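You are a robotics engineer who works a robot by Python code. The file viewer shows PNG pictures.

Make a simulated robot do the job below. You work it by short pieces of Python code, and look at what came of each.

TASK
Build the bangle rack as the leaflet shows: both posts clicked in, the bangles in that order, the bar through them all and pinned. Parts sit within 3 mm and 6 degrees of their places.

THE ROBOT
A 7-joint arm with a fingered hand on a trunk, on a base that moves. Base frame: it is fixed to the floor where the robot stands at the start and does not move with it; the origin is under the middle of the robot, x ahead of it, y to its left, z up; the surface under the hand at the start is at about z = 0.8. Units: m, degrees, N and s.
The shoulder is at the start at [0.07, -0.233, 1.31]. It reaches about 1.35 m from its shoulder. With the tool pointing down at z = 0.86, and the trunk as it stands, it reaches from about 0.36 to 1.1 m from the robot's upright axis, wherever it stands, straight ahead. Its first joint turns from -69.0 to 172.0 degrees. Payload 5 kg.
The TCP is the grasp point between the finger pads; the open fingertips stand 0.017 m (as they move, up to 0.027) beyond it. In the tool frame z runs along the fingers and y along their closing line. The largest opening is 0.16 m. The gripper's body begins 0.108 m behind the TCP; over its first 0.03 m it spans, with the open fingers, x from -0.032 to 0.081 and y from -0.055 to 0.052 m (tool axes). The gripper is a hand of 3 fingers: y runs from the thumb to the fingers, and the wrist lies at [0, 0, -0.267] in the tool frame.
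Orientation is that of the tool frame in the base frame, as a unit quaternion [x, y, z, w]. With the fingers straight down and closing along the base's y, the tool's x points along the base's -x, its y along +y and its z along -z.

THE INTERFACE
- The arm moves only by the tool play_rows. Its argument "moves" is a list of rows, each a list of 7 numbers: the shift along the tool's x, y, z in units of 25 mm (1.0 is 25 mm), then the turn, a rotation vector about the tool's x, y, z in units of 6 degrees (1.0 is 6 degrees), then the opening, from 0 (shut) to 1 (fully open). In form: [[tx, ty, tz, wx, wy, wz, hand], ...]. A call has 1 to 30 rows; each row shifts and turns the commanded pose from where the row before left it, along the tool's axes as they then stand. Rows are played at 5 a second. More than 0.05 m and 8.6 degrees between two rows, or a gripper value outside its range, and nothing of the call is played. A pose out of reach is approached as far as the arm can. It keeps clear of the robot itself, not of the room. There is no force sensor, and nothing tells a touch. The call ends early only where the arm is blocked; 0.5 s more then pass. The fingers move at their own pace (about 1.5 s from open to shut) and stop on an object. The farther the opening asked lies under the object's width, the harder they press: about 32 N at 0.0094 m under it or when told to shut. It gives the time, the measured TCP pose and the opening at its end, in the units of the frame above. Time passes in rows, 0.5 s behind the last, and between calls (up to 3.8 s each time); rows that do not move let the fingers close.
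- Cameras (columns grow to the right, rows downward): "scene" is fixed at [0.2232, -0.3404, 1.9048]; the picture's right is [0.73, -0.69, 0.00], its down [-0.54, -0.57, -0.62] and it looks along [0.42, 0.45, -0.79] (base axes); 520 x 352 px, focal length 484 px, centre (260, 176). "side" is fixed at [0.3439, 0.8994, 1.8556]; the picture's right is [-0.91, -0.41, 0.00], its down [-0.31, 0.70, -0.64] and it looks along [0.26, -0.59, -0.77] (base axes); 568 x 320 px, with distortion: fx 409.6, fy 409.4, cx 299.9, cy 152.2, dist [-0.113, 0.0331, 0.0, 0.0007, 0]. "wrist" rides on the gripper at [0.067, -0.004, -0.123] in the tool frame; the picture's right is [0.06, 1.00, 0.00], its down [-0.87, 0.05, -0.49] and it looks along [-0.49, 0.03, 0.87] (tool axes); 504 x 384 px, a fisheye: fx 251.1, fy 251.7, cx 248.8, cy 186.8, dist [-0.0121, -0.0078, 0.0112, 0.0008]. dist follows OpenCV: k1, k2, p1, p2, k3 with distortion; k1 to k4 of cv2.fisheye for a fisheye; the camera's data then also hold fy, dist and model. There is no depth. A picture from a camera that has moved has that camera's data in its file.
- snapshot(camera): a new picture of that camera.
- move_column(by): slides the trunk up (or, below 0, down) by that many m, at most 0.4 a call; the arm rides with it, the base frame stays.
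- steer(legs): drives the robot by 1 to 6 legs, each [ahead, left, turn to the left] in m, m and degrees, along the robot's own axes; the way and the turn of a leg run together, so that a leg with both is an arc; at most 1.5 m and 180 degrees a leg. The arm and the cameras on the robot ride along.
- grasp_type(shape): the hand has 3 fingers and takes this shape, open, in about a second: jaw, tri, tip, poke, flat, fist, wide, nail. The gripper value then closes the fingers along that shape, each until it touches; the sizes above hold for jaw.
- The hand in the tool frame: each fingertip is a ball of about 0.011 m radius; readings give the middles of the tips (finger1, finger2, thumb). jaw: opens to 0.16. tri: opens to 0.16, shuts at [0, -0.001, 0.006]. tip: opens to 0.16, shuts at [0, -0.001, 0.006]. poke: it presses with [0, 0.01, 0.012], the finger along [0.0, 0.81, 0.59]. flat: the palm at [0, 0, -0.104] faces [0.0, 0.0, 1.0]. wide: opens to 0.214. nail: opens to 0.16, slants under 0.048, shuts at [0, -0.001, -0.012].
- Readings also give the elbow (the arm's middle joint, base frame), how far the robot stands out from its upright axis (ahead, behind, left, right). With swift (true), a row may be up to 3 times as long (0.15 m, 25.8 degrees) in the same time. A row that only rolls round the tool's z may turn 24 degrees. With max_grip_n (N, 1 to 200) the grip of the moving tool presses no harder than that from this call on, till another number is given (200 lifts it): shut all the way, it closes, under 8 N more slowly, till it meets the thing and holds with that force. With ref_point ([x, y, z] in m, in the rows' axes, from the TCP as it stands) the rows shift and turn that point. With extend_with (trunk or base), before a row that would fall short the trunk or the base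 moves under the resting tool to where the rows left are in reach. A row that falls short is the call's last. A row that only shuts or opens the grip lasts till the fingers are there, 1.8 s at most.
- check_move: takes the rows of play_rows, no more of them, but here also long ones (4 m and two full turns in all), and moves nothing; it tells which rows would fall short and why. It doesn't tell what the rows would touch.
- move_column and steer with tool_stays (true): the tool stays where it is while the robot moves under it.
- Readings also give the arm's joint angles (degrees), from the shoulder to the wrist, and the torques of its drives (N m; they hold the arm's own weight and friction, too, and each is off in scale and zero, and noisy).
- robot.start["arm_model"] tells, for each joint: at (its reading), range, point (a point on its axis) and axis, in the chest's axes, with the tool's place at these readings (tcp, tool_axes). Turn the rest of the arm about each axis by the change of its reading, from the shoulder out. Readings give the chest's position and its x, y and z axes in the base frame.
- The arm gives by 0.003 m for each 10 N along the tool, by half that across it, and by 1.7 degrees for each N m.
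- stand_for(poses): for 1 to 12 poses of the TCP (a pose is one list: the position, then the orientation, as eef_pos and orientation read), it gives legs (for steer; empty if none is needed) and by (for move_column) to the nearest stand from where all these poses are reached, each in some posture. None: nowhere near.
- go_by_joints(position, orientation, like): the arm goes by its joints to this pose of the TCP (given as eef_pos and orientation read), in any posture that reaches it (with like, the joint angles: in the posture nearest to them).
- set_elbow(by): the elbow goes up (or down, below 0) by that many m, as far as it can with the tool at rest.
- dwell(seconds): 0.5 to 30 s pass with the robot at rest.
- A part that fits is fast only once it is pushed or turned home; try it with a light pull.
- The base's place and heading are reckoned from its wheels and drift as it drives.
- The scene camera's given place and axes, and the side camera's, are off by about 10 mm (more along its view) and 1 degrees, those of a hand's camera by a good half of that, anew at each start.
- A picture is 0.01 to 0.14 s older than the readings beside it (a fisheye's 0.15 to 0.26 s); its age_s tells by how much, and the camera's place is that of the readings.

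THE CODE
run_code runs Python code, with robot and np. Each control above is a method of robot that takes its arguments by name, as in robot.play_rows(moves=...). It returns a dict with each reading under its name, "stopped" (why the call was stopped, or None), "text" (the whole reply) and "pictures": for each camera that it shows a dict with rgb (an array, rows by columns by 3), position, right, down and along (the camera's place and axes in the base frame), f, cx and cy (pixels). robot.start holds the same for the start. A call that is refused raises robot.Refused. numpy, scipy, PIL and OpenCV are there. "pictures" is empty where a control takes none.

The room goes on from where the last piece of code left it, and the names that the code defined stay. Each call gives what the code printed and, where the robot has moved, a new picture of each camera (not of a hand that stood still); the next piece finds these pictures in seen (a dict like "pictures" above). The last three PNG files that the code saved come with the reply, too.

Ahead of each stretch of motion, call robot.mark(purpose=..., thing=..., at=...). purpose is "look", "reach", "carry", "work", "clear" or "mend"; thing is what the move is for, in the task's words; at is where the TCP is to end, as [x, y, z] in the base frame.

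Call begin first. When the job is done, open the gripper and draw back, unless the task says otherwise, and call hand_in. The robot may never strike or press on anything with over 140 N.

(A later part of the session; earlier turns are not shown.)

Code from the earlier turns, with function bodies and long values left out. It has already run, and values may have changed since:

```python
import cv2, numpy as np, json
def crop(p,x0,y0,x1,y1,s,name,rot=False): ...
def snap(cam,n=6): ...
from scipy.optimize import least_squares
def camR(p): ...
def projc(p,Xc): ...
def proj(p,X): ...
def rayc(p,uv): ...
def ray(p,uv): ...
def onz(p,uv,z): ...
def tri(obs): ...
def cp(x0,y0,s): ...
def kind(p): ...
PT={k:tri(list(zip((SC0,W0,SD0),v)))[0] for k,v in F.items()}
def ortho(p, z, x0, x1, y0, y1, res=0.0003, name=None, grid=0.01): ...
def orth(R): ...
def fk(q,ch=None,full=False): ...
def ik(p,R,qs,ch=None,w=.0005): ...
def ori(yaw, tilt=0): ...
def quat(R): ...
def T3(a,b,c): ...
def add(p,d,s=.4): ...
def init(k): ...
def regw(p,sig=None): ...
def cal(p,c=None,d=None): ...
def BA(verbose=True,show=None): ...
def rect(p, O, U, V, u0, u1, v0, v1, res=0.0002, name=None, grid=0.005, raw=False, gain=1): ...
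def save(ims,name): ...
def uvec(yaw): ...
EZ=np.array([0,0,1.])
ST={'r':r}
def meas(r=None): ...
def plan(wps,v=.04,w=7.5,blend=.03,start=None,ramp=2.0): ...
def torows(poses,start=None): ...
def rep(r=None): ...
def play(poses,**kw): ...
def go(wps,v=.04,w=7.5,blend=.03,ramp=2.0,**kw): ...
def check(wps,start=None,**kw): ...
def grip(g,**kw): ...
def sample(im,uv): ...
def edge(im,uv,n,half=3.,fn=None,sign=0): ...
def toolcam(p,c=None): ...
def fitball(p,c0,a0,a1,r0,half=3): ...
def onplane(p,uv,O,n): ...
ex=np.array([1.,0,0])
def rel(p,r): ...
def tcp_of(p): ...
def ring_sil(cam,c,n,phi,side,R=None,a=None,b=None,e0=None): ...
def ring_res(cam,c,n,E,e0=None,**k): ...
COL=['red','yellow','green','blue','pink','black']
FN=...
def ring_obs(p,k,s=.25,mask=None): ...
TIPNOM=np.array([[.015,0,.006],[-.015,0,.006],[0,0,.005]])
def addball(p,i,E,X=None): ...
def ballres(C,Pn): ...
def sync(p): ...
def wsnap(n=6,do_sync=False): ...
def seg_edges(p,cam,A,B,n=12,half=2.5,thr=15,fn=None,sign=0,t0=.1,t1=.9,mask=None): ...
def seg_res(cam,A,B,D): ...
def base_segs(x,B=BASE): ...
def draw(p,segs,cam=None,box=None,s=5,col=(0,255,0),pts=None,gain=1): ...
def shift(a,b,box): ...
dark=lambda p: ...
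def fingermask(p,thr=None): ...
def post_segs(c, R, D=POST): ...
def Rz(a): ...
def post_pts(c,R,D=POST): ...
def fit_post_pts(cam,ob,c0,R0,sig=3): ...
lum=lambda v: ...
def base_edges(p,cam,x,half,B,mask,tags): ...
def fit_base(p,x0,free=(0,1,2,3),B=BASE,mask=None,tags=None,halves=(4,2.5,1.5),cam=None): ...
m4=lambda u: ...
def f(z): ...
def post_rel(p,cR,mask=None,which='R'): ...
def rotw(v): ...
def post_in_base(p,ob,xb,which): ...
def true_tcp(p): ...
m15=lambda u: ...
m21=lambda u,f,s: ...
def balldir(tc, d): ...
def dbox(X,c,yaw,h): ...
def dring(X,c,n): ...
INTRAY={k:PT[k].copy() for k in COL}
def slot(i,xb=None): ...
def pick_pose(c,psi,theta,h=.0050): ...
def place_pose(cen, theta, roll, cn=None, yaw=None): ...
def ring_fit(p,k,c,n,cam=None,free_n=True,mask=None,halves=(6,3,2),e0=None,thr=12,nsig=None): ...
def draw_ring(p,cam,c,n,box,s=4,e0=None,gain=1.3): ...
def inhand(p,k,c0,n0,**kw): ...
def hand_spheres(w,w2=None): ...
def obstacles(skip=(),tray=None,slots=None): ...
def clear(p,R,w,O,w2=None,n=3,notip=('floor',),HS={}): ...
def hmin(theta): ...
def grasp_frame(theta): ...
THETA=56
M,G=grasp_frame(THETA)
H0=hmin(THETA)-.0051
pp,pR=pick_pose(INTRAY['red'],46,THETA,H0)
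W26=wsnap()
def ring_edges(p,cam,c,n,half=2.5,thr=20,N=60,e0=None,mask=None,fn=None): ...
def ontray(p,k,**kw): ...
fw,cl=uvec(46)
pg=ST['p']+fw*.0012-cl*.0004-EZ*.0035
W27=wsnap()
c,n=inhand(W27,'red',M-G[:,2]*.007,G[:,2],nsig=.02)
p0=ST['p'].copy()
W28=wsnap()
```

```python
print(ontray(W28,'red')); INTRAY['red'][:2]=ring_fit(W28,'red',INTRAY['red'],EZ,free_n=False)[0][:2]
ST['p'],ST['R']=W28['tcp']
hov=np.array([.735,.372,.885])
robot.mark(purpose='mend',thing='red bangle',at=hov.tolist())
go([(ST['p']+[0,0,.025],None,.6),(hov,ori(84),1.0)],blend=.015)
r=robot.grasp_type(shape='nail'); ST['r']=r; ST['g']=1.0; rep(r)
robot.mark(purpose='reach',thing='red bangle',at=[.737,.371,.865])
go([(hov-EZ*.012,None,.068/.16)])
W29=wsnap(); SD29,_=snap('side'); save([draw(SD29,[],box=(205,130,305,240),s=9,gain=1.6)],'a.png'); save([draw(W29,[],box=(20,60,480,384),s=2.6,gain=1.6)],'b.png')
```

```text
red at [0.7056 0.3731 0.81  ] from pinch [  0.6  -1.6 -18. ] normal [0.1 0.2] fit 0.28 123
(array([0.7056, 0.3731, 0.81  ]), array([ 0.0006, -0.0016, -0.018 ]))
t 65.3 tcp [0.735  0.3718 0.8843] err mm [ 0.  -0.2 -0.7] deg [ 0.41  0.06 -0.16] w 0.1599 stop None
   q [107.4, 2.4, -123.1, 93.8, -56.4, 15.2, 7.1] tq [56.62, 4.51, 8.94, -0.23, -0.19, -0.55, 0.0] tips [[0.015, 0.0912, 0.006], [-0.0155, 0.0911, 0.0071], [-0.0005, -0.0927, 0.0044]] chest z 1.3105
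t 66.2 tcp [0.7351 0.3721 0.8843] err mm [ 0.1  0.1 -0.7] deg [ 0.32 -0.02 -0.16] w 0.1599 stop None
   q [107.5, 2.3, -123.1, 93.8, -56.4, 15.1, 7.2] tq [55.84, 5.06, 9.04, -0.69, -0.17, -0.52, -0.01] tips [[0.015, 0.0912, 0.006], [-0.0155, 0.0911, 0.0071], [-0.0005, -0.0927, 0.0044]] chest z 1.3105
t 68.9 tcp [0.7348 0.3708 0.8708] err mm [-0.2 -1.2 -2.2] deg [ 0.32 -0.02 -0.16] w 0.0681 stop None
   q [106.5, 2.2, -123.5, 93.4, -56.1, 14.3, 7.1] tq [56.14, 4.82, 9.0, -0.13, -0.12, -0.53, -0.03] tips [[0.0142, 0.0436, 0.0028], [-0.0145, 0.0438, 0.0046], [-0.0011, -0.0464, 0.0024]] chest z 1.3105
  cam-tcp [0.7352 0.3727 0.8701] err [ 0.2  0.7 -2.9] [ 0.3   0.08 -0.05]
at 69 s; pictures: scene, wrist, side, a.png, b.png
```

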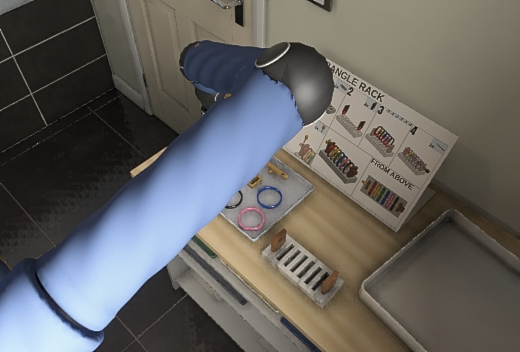

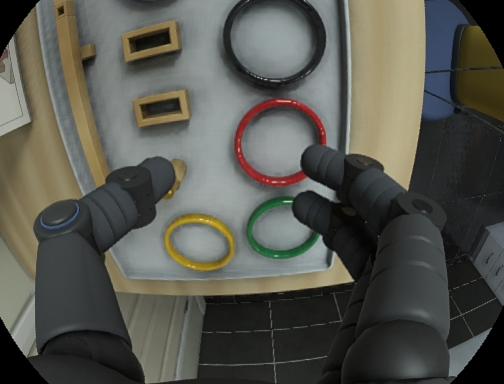

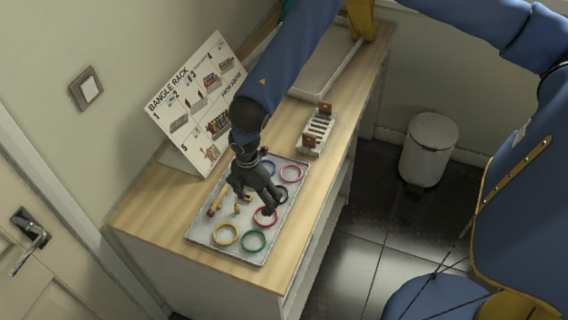

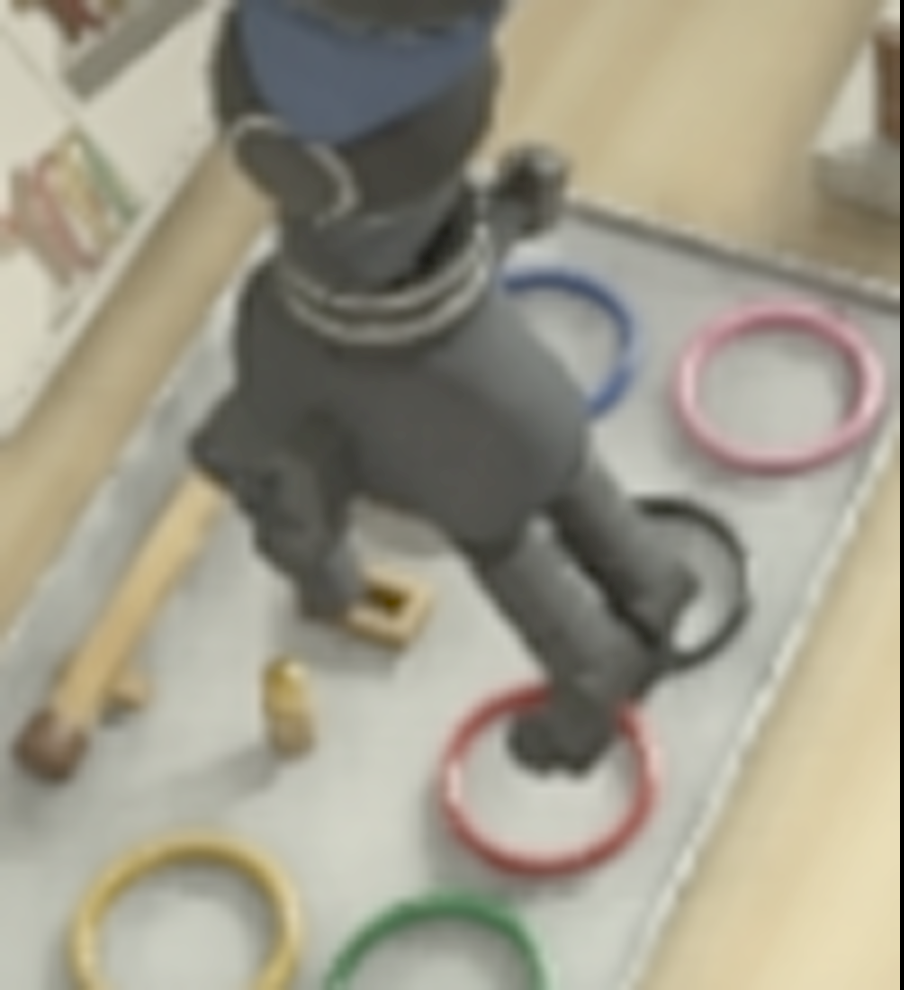

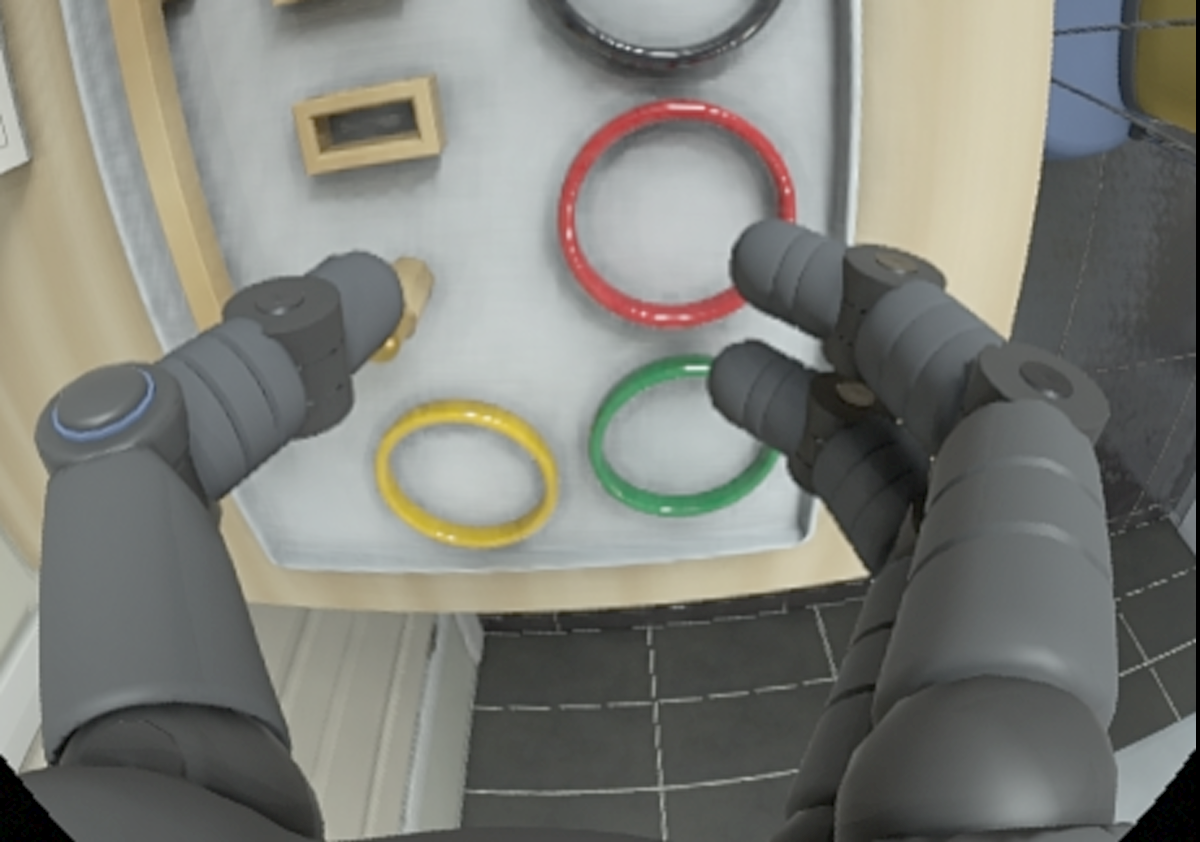

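```python
go([([.738,.370,.85],None,.020/.16)])
W30=wsnap(); SD30,_=snap('side'); save([draw(SD30,[],box=(215,150,295,240),s=11,gain=1.6)],'a.png'); save([draw(W30,[],box=(40,110,460,330),s=3,gain=1.6)],'b.png')
```

```text
t 70.3 tcp [0.7376 0.3709 0.8487] err mm [-0.4  0.9 -1.3] deg [ 0.32 -0.02 -0.16] w 0.024 stop None
   q [105.3, 1.6, -124.9, 92.4, -54.7, 13.6, 6.7] tq [57.06, 5.52, 8.67, 0.03, -0.05, -0.62, 0.0] tips [[0.0154, 0.0205, -0.0114], [-0.0146, 0.0208, -0.0126], [-0.0003, -0.0248, -0.0134]] chest z 1.3102
  cam-tcp [0.7375 0.3704 0.8493] err [-0.5  0.4 -0.7] [ 0.43  0.08 -0.01]
at 70 s; pictures: scene, wrist, side, a.png, b.png
```

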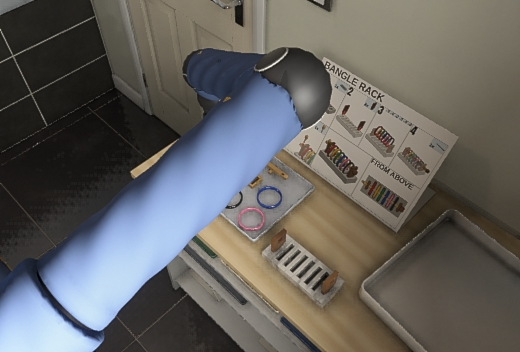

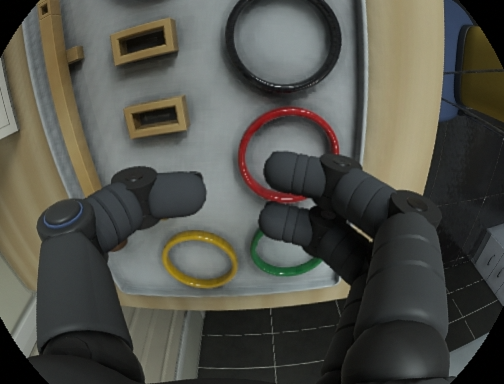

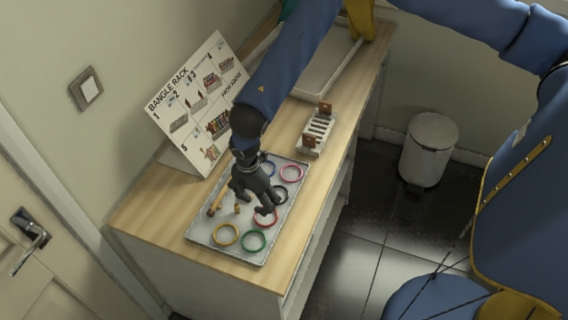

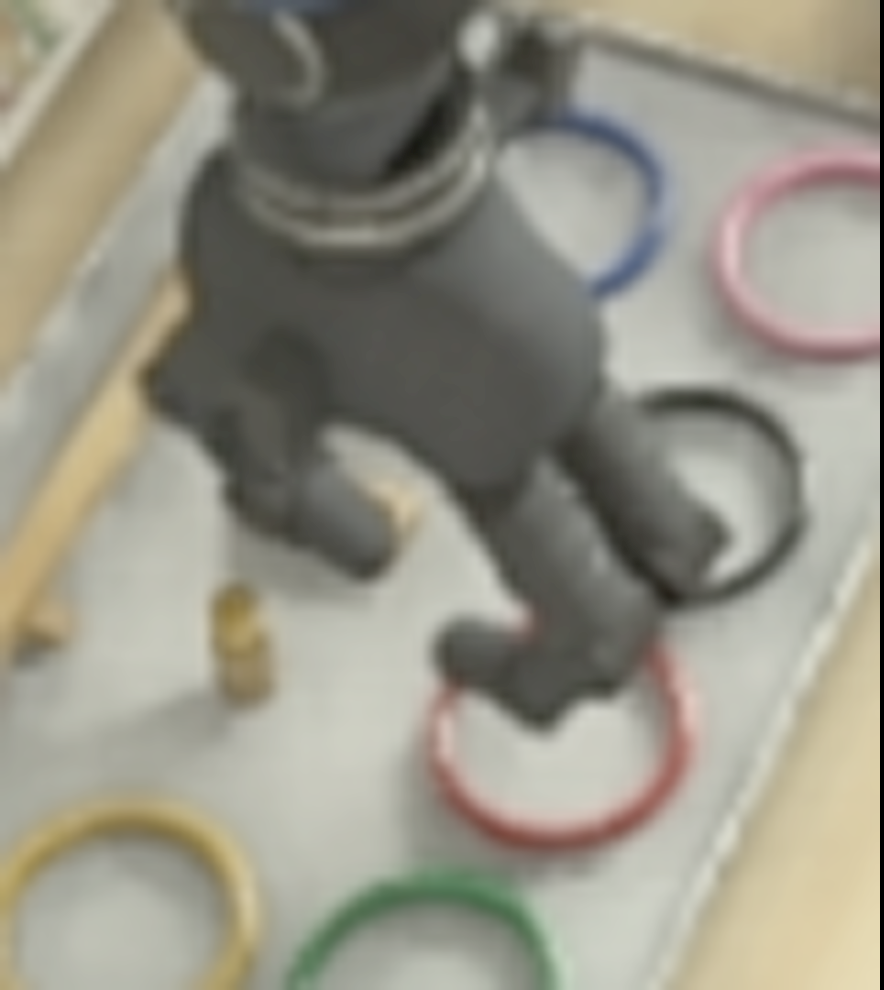

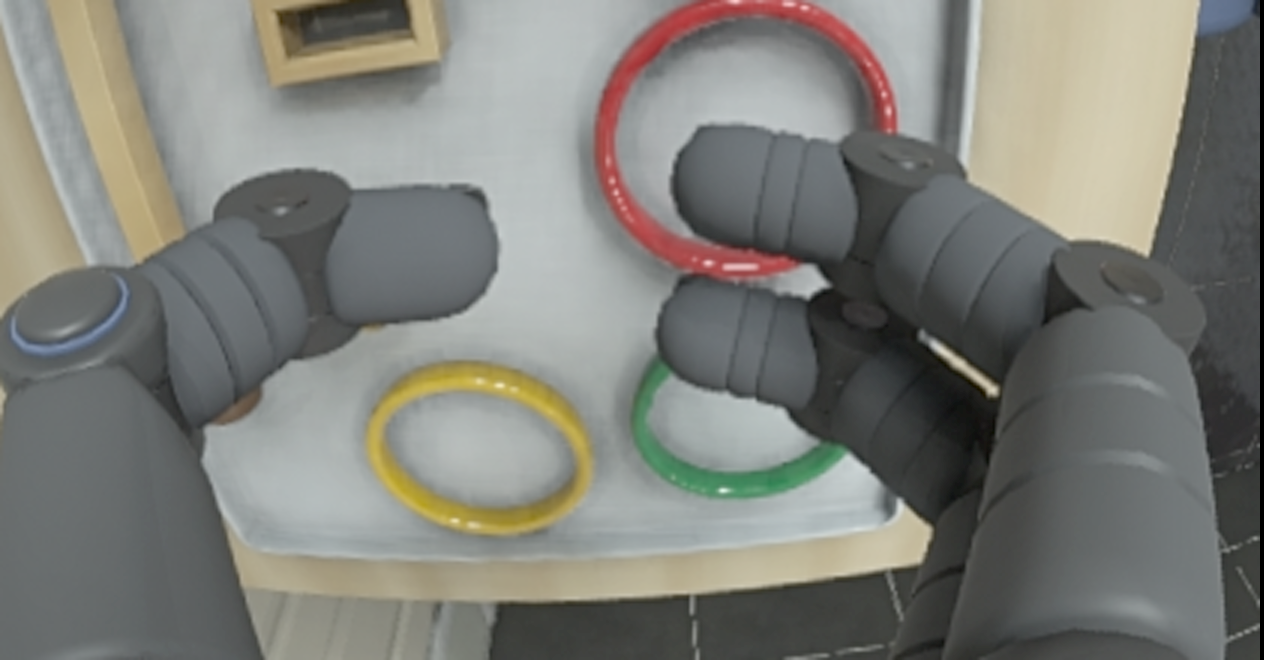

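```python
w30=cp(40,110,3); tc=toolcam(W30)
print('f1',onplane(tc,w30(903,158),[.0265,0,0],ex),onplane(tc,w30(1131,279),[.028,0,0],ex),'th',onplane(tc,w30(281,200),[.013,0,0],ex),onplane(tc,w30(68,308),[.015,0,0],ex))
for nm,c0,a0,a1,r0,i in [('f1',w30(728,180),110,200,18,0),('f2',w30(706,333),110,200,16,1),('th',w30(435,255),-20,80,20,2)]:
    c_,r_,E_,sd_=fitball(W30,c0,a0,a1,r0); D=rayc(W30,E_)@camR(tc).T; X=TIPNOM[i]
    s=least_squares(lambda z:np.linalg.norm(np.cross(D,np.r_[X[0],z]-tc['position']),axis=1)-PT['_rad'][int(i==2)],W30['tips'][i][1:],x_scale=.001); print(nm,s.x)
for x in(.004,.006,.008): print('thumb nail corner',onplane(tc,w30(483,192),[x,0,0],ex),'f1',onplane(tc,w30(704,126),[.015+x,0,0],ex))
save([draw(W30,[],box=(170,140,320,250),s=8,gain=1.8)],'a.png')
for k in COL:
    if k in('red','yellow','green','black'):
        for p in(W29,W30): print(k,ring_fit(p,k,INTRAY[k],EZ,free_n=False,mask=lambda u,f,s:u[0]>258 and u[1]>145 and u[1]<250+(u[0]>300)*40))
t,R=W30['tcp']
ortho(W29,.818,.76,.89,.25,.41,.00016,'b.png',grid=.005);
```

```text
f1 [[ 0.0265  0.0451 -0.0238]] [[ 0.028   0.0651 -0.0586]] th [[ 0.013  -0.0511 -0.0228]] [[ 0.015  -0.0691 -0.0589]]
f1 [ 0.021 -0.013]
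f2 [ 0.0211 -0.0133]
th [-0.0274 -0.0148]
thumb nail corner [[ 0.004  -0.0216  0.0011]] f1 [[0.019  0.018  0.0023]]
thumb nail corner [[ 0.006  -0.0209 -0.0028]] f1 [[ 0.021   0.0172 -0.0029]]
thumb nail corner [[ 0.008  -0.0202 -0.0068]] f1 [[ 0.023   0.0165 -0.0082]]
red (array([0.7043, 0.3723, 0.8099]), array([ 0., -0.,  1.]), 0.32, 118)
red (array([0.7033, 0.3722, 0.8115]), array([ 0., -0.,  1.]), 0.48, 107)
yellow (array([0.7833, 0.4746, 0.8079]), array([0., 0., 1.]), 0.21, 180)
yellow (array([0.782 , 0.4739, 0.8104]), array([0., 0., 1.]), 0.15, 180)
green (array([0.6991, 0.4603, 0.8072]), array([0., 0., 1.]), 0.17, 67)
green (array([0.6978, 0.4598, 0.8093]), array([-0.,  0.,  1.]), 0.24, 71)
black (array([0.708 , 0.2908, 0.8107]), array([0., 0., 1.]), 0.21, 103)
black (array([0.7072, 0.2904, 0.8125]), array([0., 0., 1.]), 0.24, 98)
at 70 s; pictures: a.png, b.png
```

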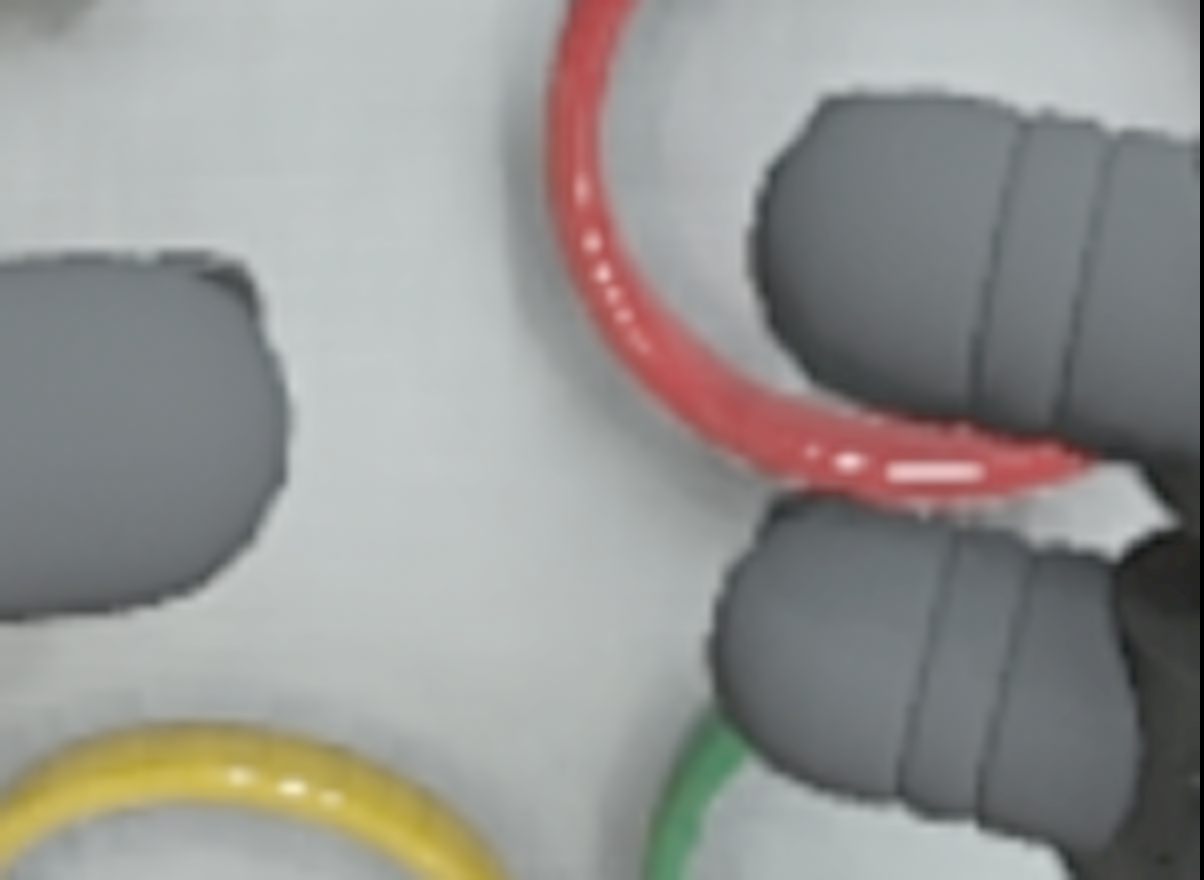

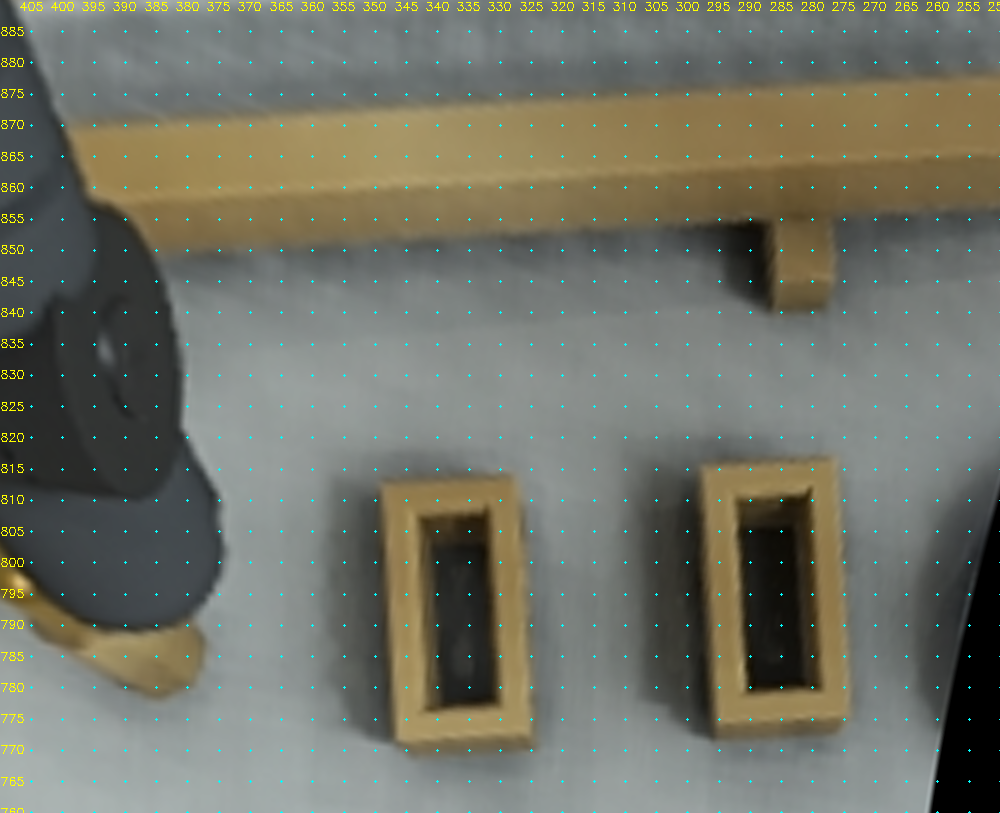

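```python
ST['p'],ST['R']=W30['tcp']; cr=np.array([.7034,.3722]); dth=-uvec(84)[1]
pg=np.r_[cr+dth[:2]*.029,ST['p'][2]-.0435]
robot.mark(purpose='reach',thing='red bangle',at=pg.tolist())
go([(pg+EZ*.018,ori(84),.015/.16,.012),(pg,None,None,.006)],blend=.005)
W31=wsnap()
def ring_tool(p,k,c0w,mask=None,halves=(5,3,2)):
    t,R=p['tcp']; c,n,e,m=ring_fit(p,k,c0w,EZ,free_n=False,mask=mask,halves=halves); print(k,c,'in tool',np.round(R.T@(c-t)*1000,1),e,m); return c
def fingmask(p):
    g=p['rgb'].astype(int); d=((g.max(2)<75)&(g.max(2)-g.min(2)<22)).astype(np.uint8); d[:138]=0; d=cv2.morphologyEx(d,cv2.MORPH_OPEN,np.ones((9,9),np.uint8)); d=cv2.dilate(d,np.ones((7,7),np.uint8))
    return lambda u,f=0,s=0: d[int(u[1]),int(u[0])]>0
c=ring_tool(W31,'red',np.r_[cr,.811],fingmask(W31))
save([draw_ring(W31,cal(W31),c,EZ,(150,100,400,260),s=5,gain=1.5)],'a.png')
```

```text
t 72.1 tcp [0.7327 0.368  0.8058] err mm [ 0.5 -1.2 -0. ] deg [-0.32  0.02 -0.24] w 0.0143 stop None
   q [102.1, 0.7, -126.2, 91.1, -54.2, 11.3, 6.3] tq [55.77, 2.82, 8.25, 0.29, -0.07, -0.59, 0.04] tips [[0.0148, 0.0171, -0.0098], [-0.0151, 0.0183, -0.012], [0.0003, -0.0193, -0.0131]] chest z 1.3102
  cam-tcp [0.7338 0.3682 0.8059] err [ 1.6 -1.   0.1] [-0.31  0.07 -0.11]
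red [0.7047 0.3719 0.8098] in tool [-0.6 29.3 -3.8] 0.16 47
at 72 s; pictures: scene, wrist, side, a.png
```

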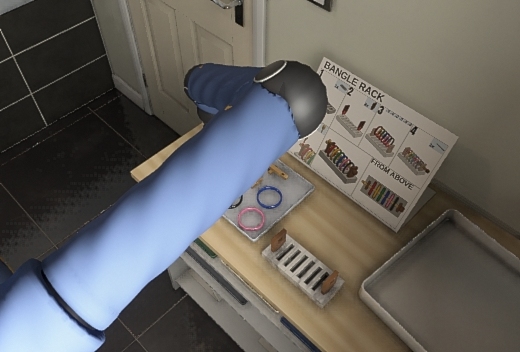

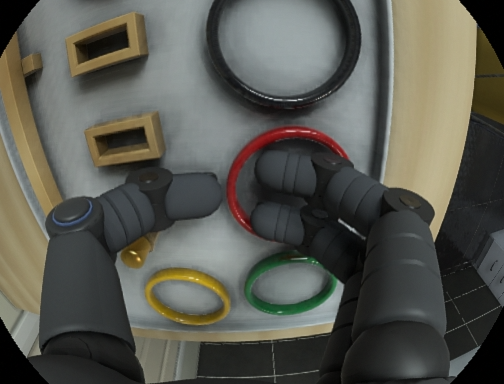

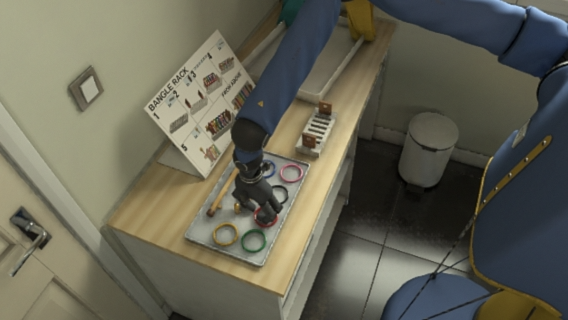

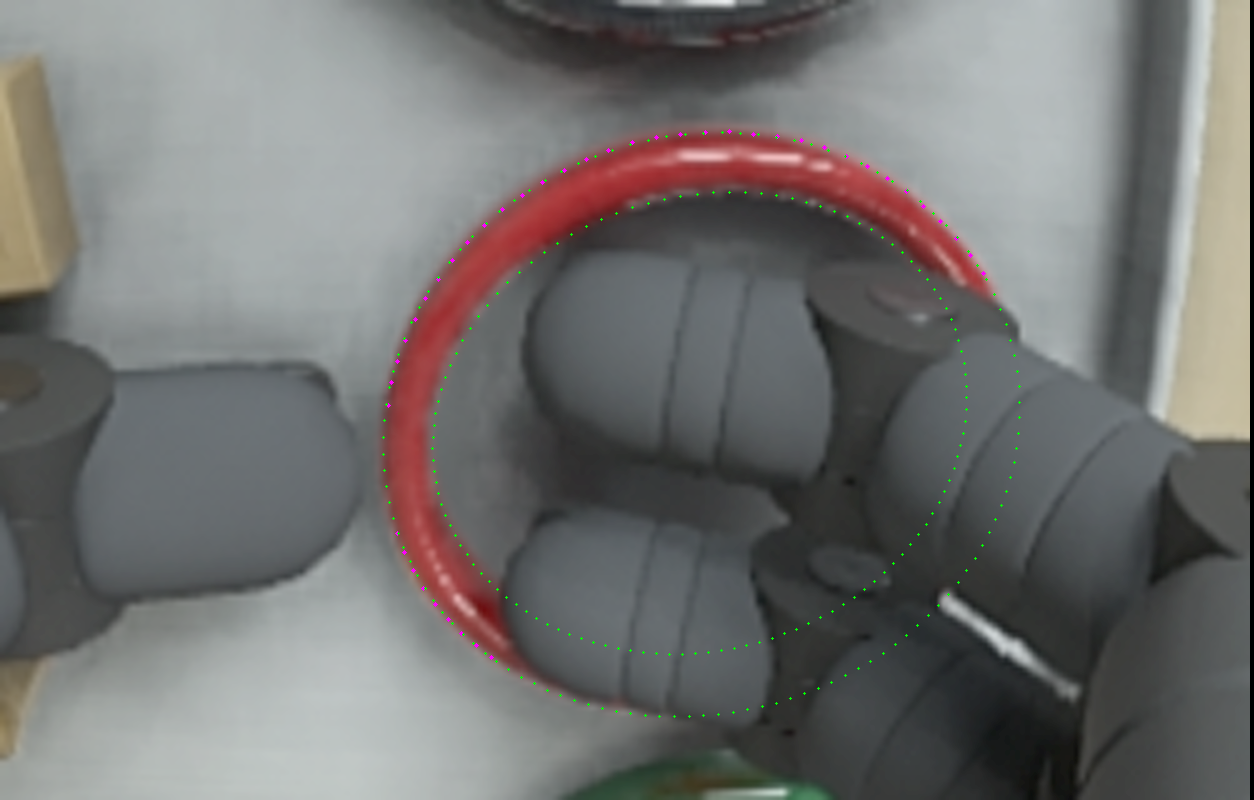

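```python
p0=ST['p']-EZ*.0015
play([(p0,ST['R'],ST['g'])]); grip(0,max_grip_n=5)
W32=wsnap(3)
robot.mark(purpose='carry',thing='red bangle',at=(p0+EZ*.024).tolist())
play([(p0+EZ*z/1000,ST['R'],0) for z in(2,4,8,14,20,24)])
W33=wsnap()
save([draw(W32,[],box=(180,100,380,260),s=3.2,gain=1.5),draw(W33,[],box=(180,100,380,260),s=3.2,gain=1.5)],'a.png')
```

```text
t 72.6 tcp [0.7333 0.3689 0.8033] err mm [ 1.1 -0.3 -1. ] deg [-0.32  0.02 -0.24] w 0.0143 stop None
   q [101.9, 0.7, -126.3, 90.9, -54.1, 11.1, 6.3] tq [57.27, 3.46, 8.67, 0.68, -0.03, -0.58, 0.0] tips [[0.0148, 0.0171, -0.0098], [-0.0151, 0.0183, -0.012], [0.0003, -0.0193, -0.0131]] chest z 1.3102
t 73.6 tcp [0.7334 0.3689 0.8034] err mm [ 1.2 -0.3 -0.9] deg [-0.32  0.02 -0.24] w 0.0084 stop None
   q [101.9, 0.7, -126.3, 90.9, -54.1, 11.1, 6.3] tq [56.91, 3.91, 8.61, 0.85, -0.18, -0.59, 0.01] tips [[0.0153, 0.0138, -0.0116], [-0.0143, 0.0142, -0.0119], [0.0003, -0.0159, -0.0139]] chest z 1.3101
  cam-tcp [0.7349 0.3681 0.8029] err [ 2.7 -1.1 -1.4] [-0.29  0.05 -0.15]
t 75.1 tcp [0.7337 0.3677 0.8281] err mm [ 1.5 -1.5 -0.2] deg [-0.33 -0.14 -0.24] w 0.0078 stop None
   q [104.3, 1.0, -125.8, 92.2, -54.4, 12.6, 7.0] tq [55.55, 4.2, 8.67, -0.15, -0.26, -0.46, -0.08] tips [[0.0153, 0.0138, -0.0116], [-0.0143, 0.0142, -0.0119], [0.0003, -0.0159, -0.0139]] chest z 1.3072
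  cam-tcp [0.734  0.3685 0.8275] err [ 1.8 -0.7 -0.8] [-0.34  0.05 -0.07]
at 75 s; pictures: scene, wrist, side, a.png
```

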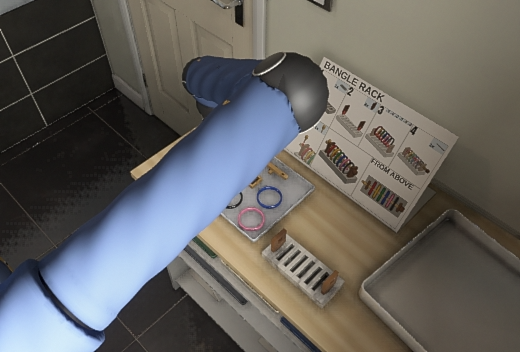

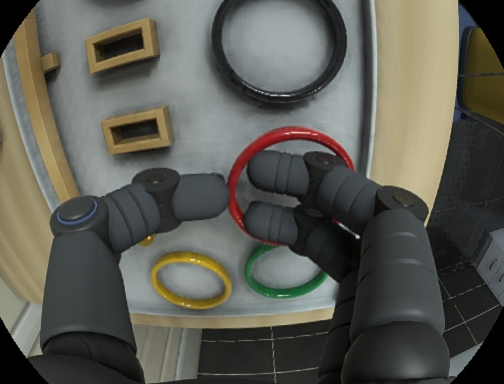

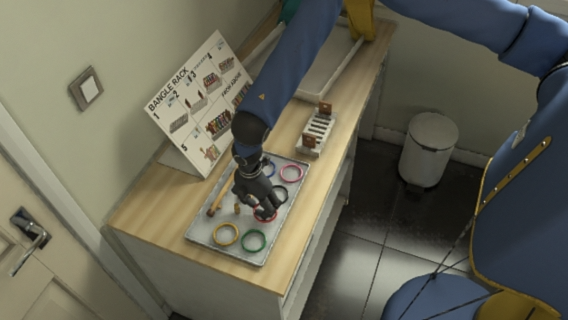

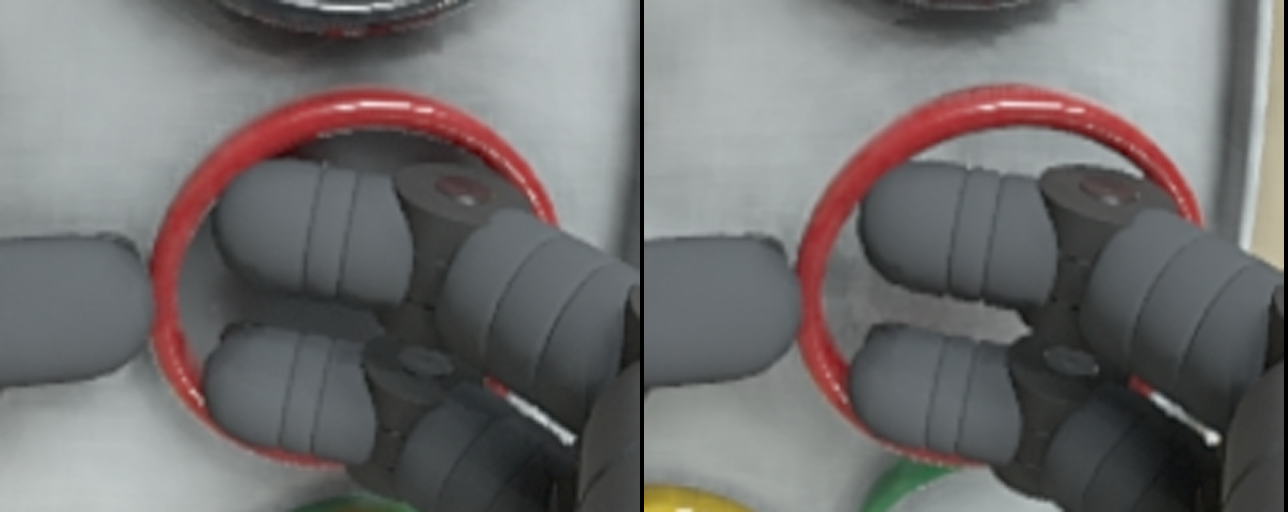

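```python
c33,n33,e,m=ring_fit(W33,'red',[0,.030,-.006],[0,0,-1.],cam=toolcam(W33),e0=np.array([0,1.,0]),mask=fingmask(W33),nsig=.1); print(c33,n33,e,m)
REST=np.array([.789,.3113]); Rr=ori(62); pr=np.r_[REST-(Rr@c33)[:2]-[.001,-.0007],.8172]
robot.mark(purpose='carry',thing='red bangle',at=pr.tolist())
go([(np.r_[pr[:2],.83],Rr,None,.025),(pr,None,None,.008)],blend=.008)
W34=wsnap(3)
c34,n34,e,m=ring_fit(W34,'red',c33,n33,cam=toolcam(W34),e0=np.array([0,1.,0]),mask=fingmask(W34),nsig=.1); print(c34,n34,e,m)
save([draw(W33,[],box=(140,80,400,280),s=2.4,gain=1.5),draw(W34,[],box=(140,80,400,280),s=2.4,gain=1.5)],'a.png')
```

```text
[-0.0004  0.0297 -0.0075] [ 0.061  -0.0007 -0.9981] 0.27 68
t 77.0 tcp [0.8146 0.2971 0.8164] err mm [ 0.6 -0.6 -0.8] deg [-0.41  0.02 -0.15] w 0.0078 stop None
   q [101.2, 6.0, -125.9, 84.1, -56.7, 14.0, 16.9] tq [60.41, 3.47, 8.29, -0.4, -0.22, -0.6, 0.01] tips [[0.0153, 0.0138, -0.0116], [-0.0143, 0.0142, -0.0119], [0.0003, -0.0159, -0.0139]] chest z 1.3088
  cam-tcp [0.8158 0.2967 0.8162] err [ 1.8 -1.  -1. ] [-0.39 -0.02  0.03]
[-0.0007  0.03   -0.0076] [ 0.0993 -0.0269 -0.9947] 0.19 55
at 77 s; pictures: scene, wrist, side, a.png
```

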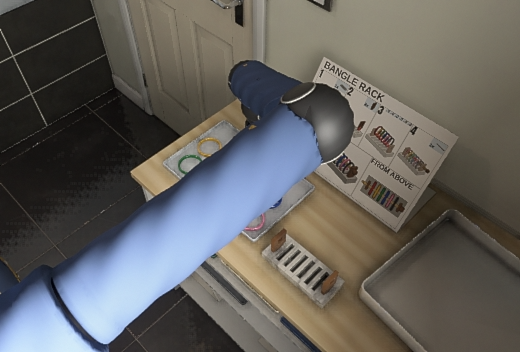

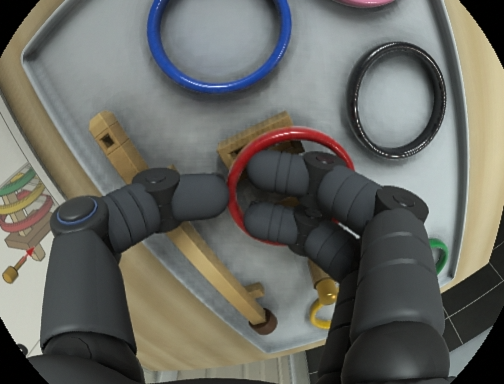

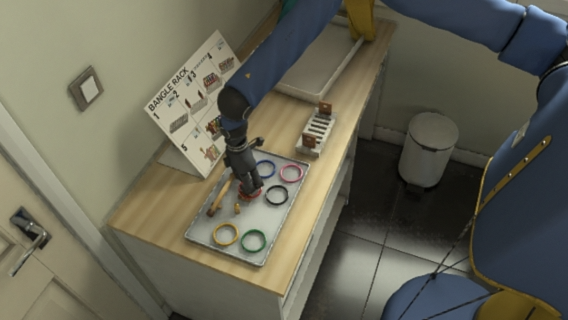

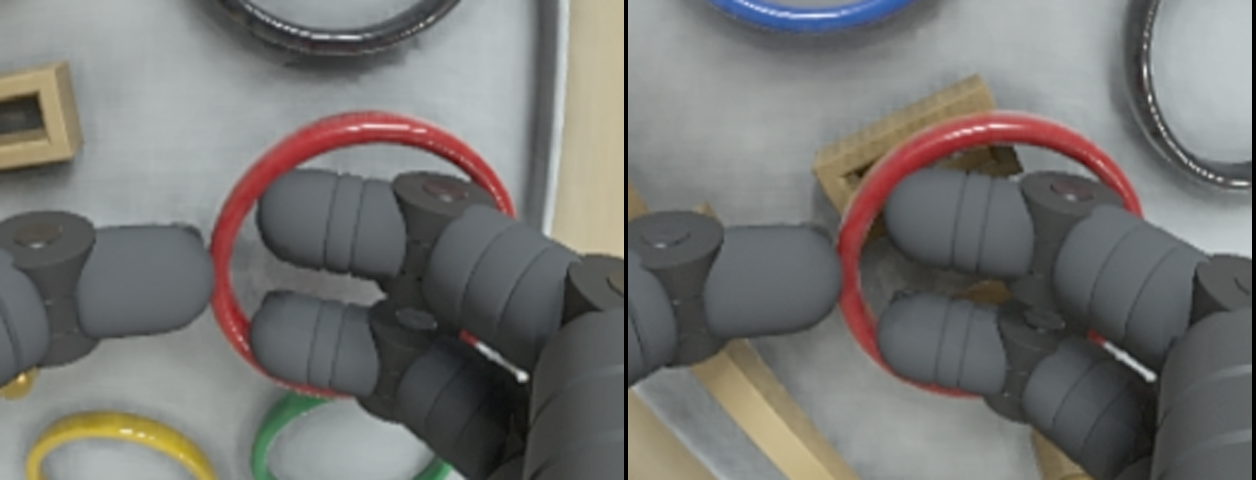

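```python
TH=np.array([0,-.0472,.0030]); F1=np.array([.015,.0445,.0040]); THETA=52; M,G=grasp_frame(THETA)
t,R=W34['tcp']; cR=np.r_[(t+R@c34)[:2],.8232]; print(cR)
pp,pR=pick_pose(cR,62,THETA,0.0); O=obstacles(tray=COL[1:]); print(clear(pp,pR,.08,O))
p0=ST['p'].copy(); R0=ST['R']
rel=[(p0,R0,.06),(p0,R0,.1),(p0+EZ*.002,R0,.1)]
ps=plan([(p0+EZ*.022,None,.11,.012),(np.r_[(p0[:2]+pp[:2])/2,.868],ori(62,25),.42,.03),(pp+EZ*.03,pR,.082/.16,.03),(pp+EZ*.004,None,None,.012)],start=rel[-1],blend=.01,w=8)
O['ring']=lambda X:dring(X,cR,EZ)
print([clear(p,R,g*.16,O,n=1)[0] for p,R,g in ps[3:]])
robot.mark(purpose='reach',thing='red bangle',at=pp.tolist())
play(rel+ps)
W35=wsnap(); INTRAY['red']=cR
c,d=ontray(W35,'red',halves=(7,4,2)); save([draw_ring(W35,cal(W35),c,EZ,(110,90,400,230))],'a.png')
```

```text
[0.7896 0.3115 0.8232]
[(-0.1, 'bar', 'thtipnail'), (7.7, 'floor', 'th'), (7.9, 'stand0.28', 'th')]
[(4.8, 'bar', 'thtipnail'), (10.1, 'ring', 'f1tipnail'), (11.9, 'ring', 'f1tipnail'), (12.0, 'bar', 'thtipnail'), (9.1, 'bar', 'thtipnail'), (4.5, 'bar', 'thtipnail'), (-0.9, 'bar', 'thtipnail'), (-0.9, 'bar', 'thtipnail'), (-0.9, 'bar', 'thtipnail')]
t 80.8 tcp [0.7921 0.3119 0.8348] err mm [ 1.1 -1.  -0.6] deg [ 0.04 -0.16 -0.26] w 0.0818 stop None
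   q [86.3, 35.9, -117.5, 107.1, -9.1, -12.4, 4.4] tq [51.32, 1.34, 12.45, 6.99, 3.0, -0.37, -0.06] tips [[0.0149, 0.0518, 0.0056], [-0.0149, 0.0517, 0.0061], [0.0, -0.0532, 0.0052]] chest z 1.3077
  cam-tcp [0.7925 0.3121 0.8355] err [ 1.5 -0.8  0.1] [-0.07 -0.07 -0.03]
red at [0.7907 0.3127 0.8205] from pinch [ 1.7  1.4 -6.9] normal [-0.  -0.1] fit 0.45 107
at 81 s; pictures: scene, wrist, side, a.png
```

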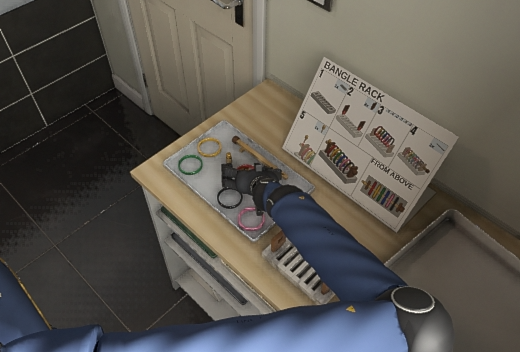

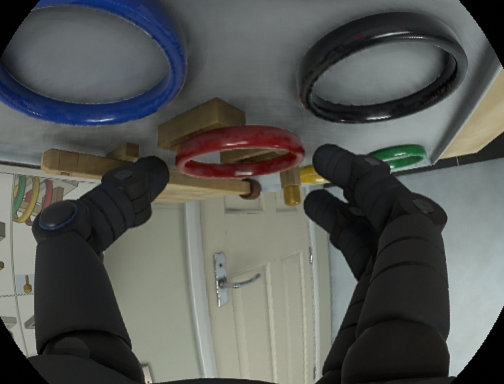

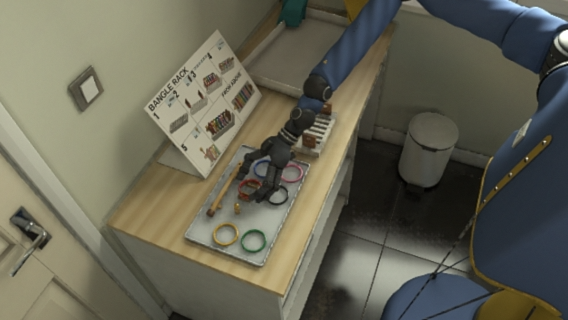

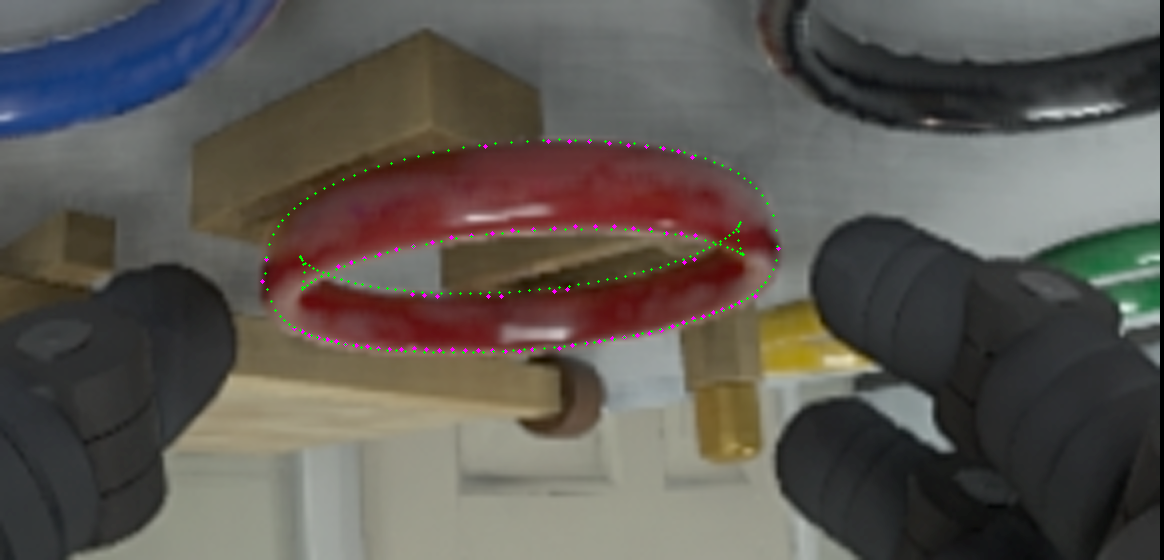

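```python
fw,cl=uvec(62); pg=ST['p']+fw*.0008+cl*.0012-EZ*.0066
go([(pg,None,.076/.16)],v=.004,max_grip_n=8)
grip(.063/.16)
W36=wsnap(3); c,n=inhand(W36,'red',M,G[:,2],nsig=.05)
robot.mark(purpose='carry',thing='red bangle',at=(pg+EZ*.02).tolist())
go([(pg+EZ*.02,None,None)],v=.008)
W37=wsnap(); c,n=inhand(W37,'red',c,n)
save([draw(W36,[],box=(130,110,370,230),s=2.5,gain=1.3),draw_ring(W37,toolcam(W37),c,n,(130,110,370,230),s=2.5,e0=np.array([0,1.,0]))],'a.png')
```

```text
t 82.1 tcp [0.7913 0.313  0.8285] err mm [ 1.  -1.2 -0.3] deg [-0.08 -0.13 -0.05] w 0.0767 stop None
   q [85.8, 35.4, -118.2, 106.5, -8.1, -12.6, 3.9] tq [51.4, 1.73, 11.96, 7.35, 3.06, -0.43, -0.06] tips [[0.0147, 0.0495, 0.0052], [-0.0151, 0.049, 0.0058], [-0.0004, -0.0516, 0.0055]] chest z 1.3125
t 83.1 tcp [0.7913 0.3129 0.8285] err mm [ 1.  -1.3 -0.3] deg [-0.08 -0.13 -0.05] w 0.0687 stop None
   q [85.8, 35.4, -118.2, 106.5, -8.1, -12.6, 3.9] tq [51.57, 1.75, 12.22, 7.22, 2.91, -0.38, 0.03] tips [[0.0149, 0.0459, 0.0045], [-0.0154, 0.0386, 0.0026], [0.0001, -0.0439, 0.0022]] chest z 1.3125
  cam-tcp [0.7909 0.3141 0.8286] err [ 0.7 -0.1 -0.2] [-0.17 -0.08  0.  ]
ring in hand: from pinch [ 4.6  2.2 -0.3] normal [-1.9  0.8] fit 0.25 97
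t 84.4 tcp [0.7918 0.313  0.8489] err mm [ 1.5 -1.2  0.1] deg [-0.08 -0.13 -0.05] w 0.0678 stop None
   q [87.0, 36.0, -117.4, 107.7, -9.6, -12.6, 4.9] tq [52.08, 1.56, 12.7, 7.18, 2.88, -0.32, 0.07] tips [[0.0149, 0.0459, 0.0045], [-0.0148, 0.0376, 0.0021], [0.0001, -0.0439, 0.0022]] chest z 1.3125
  cam-tcp [0.7919 0.3123 0.8484] err [ 1.7 -1.9 -0.4] [-0.16 -0.1   0.05]
ring in hand: from pinch [1.9 0.8 0.6] normal [-1.7  1.1] fit 0.35 123
at 84 s; pictures: scene, wrist, side, a.png
```

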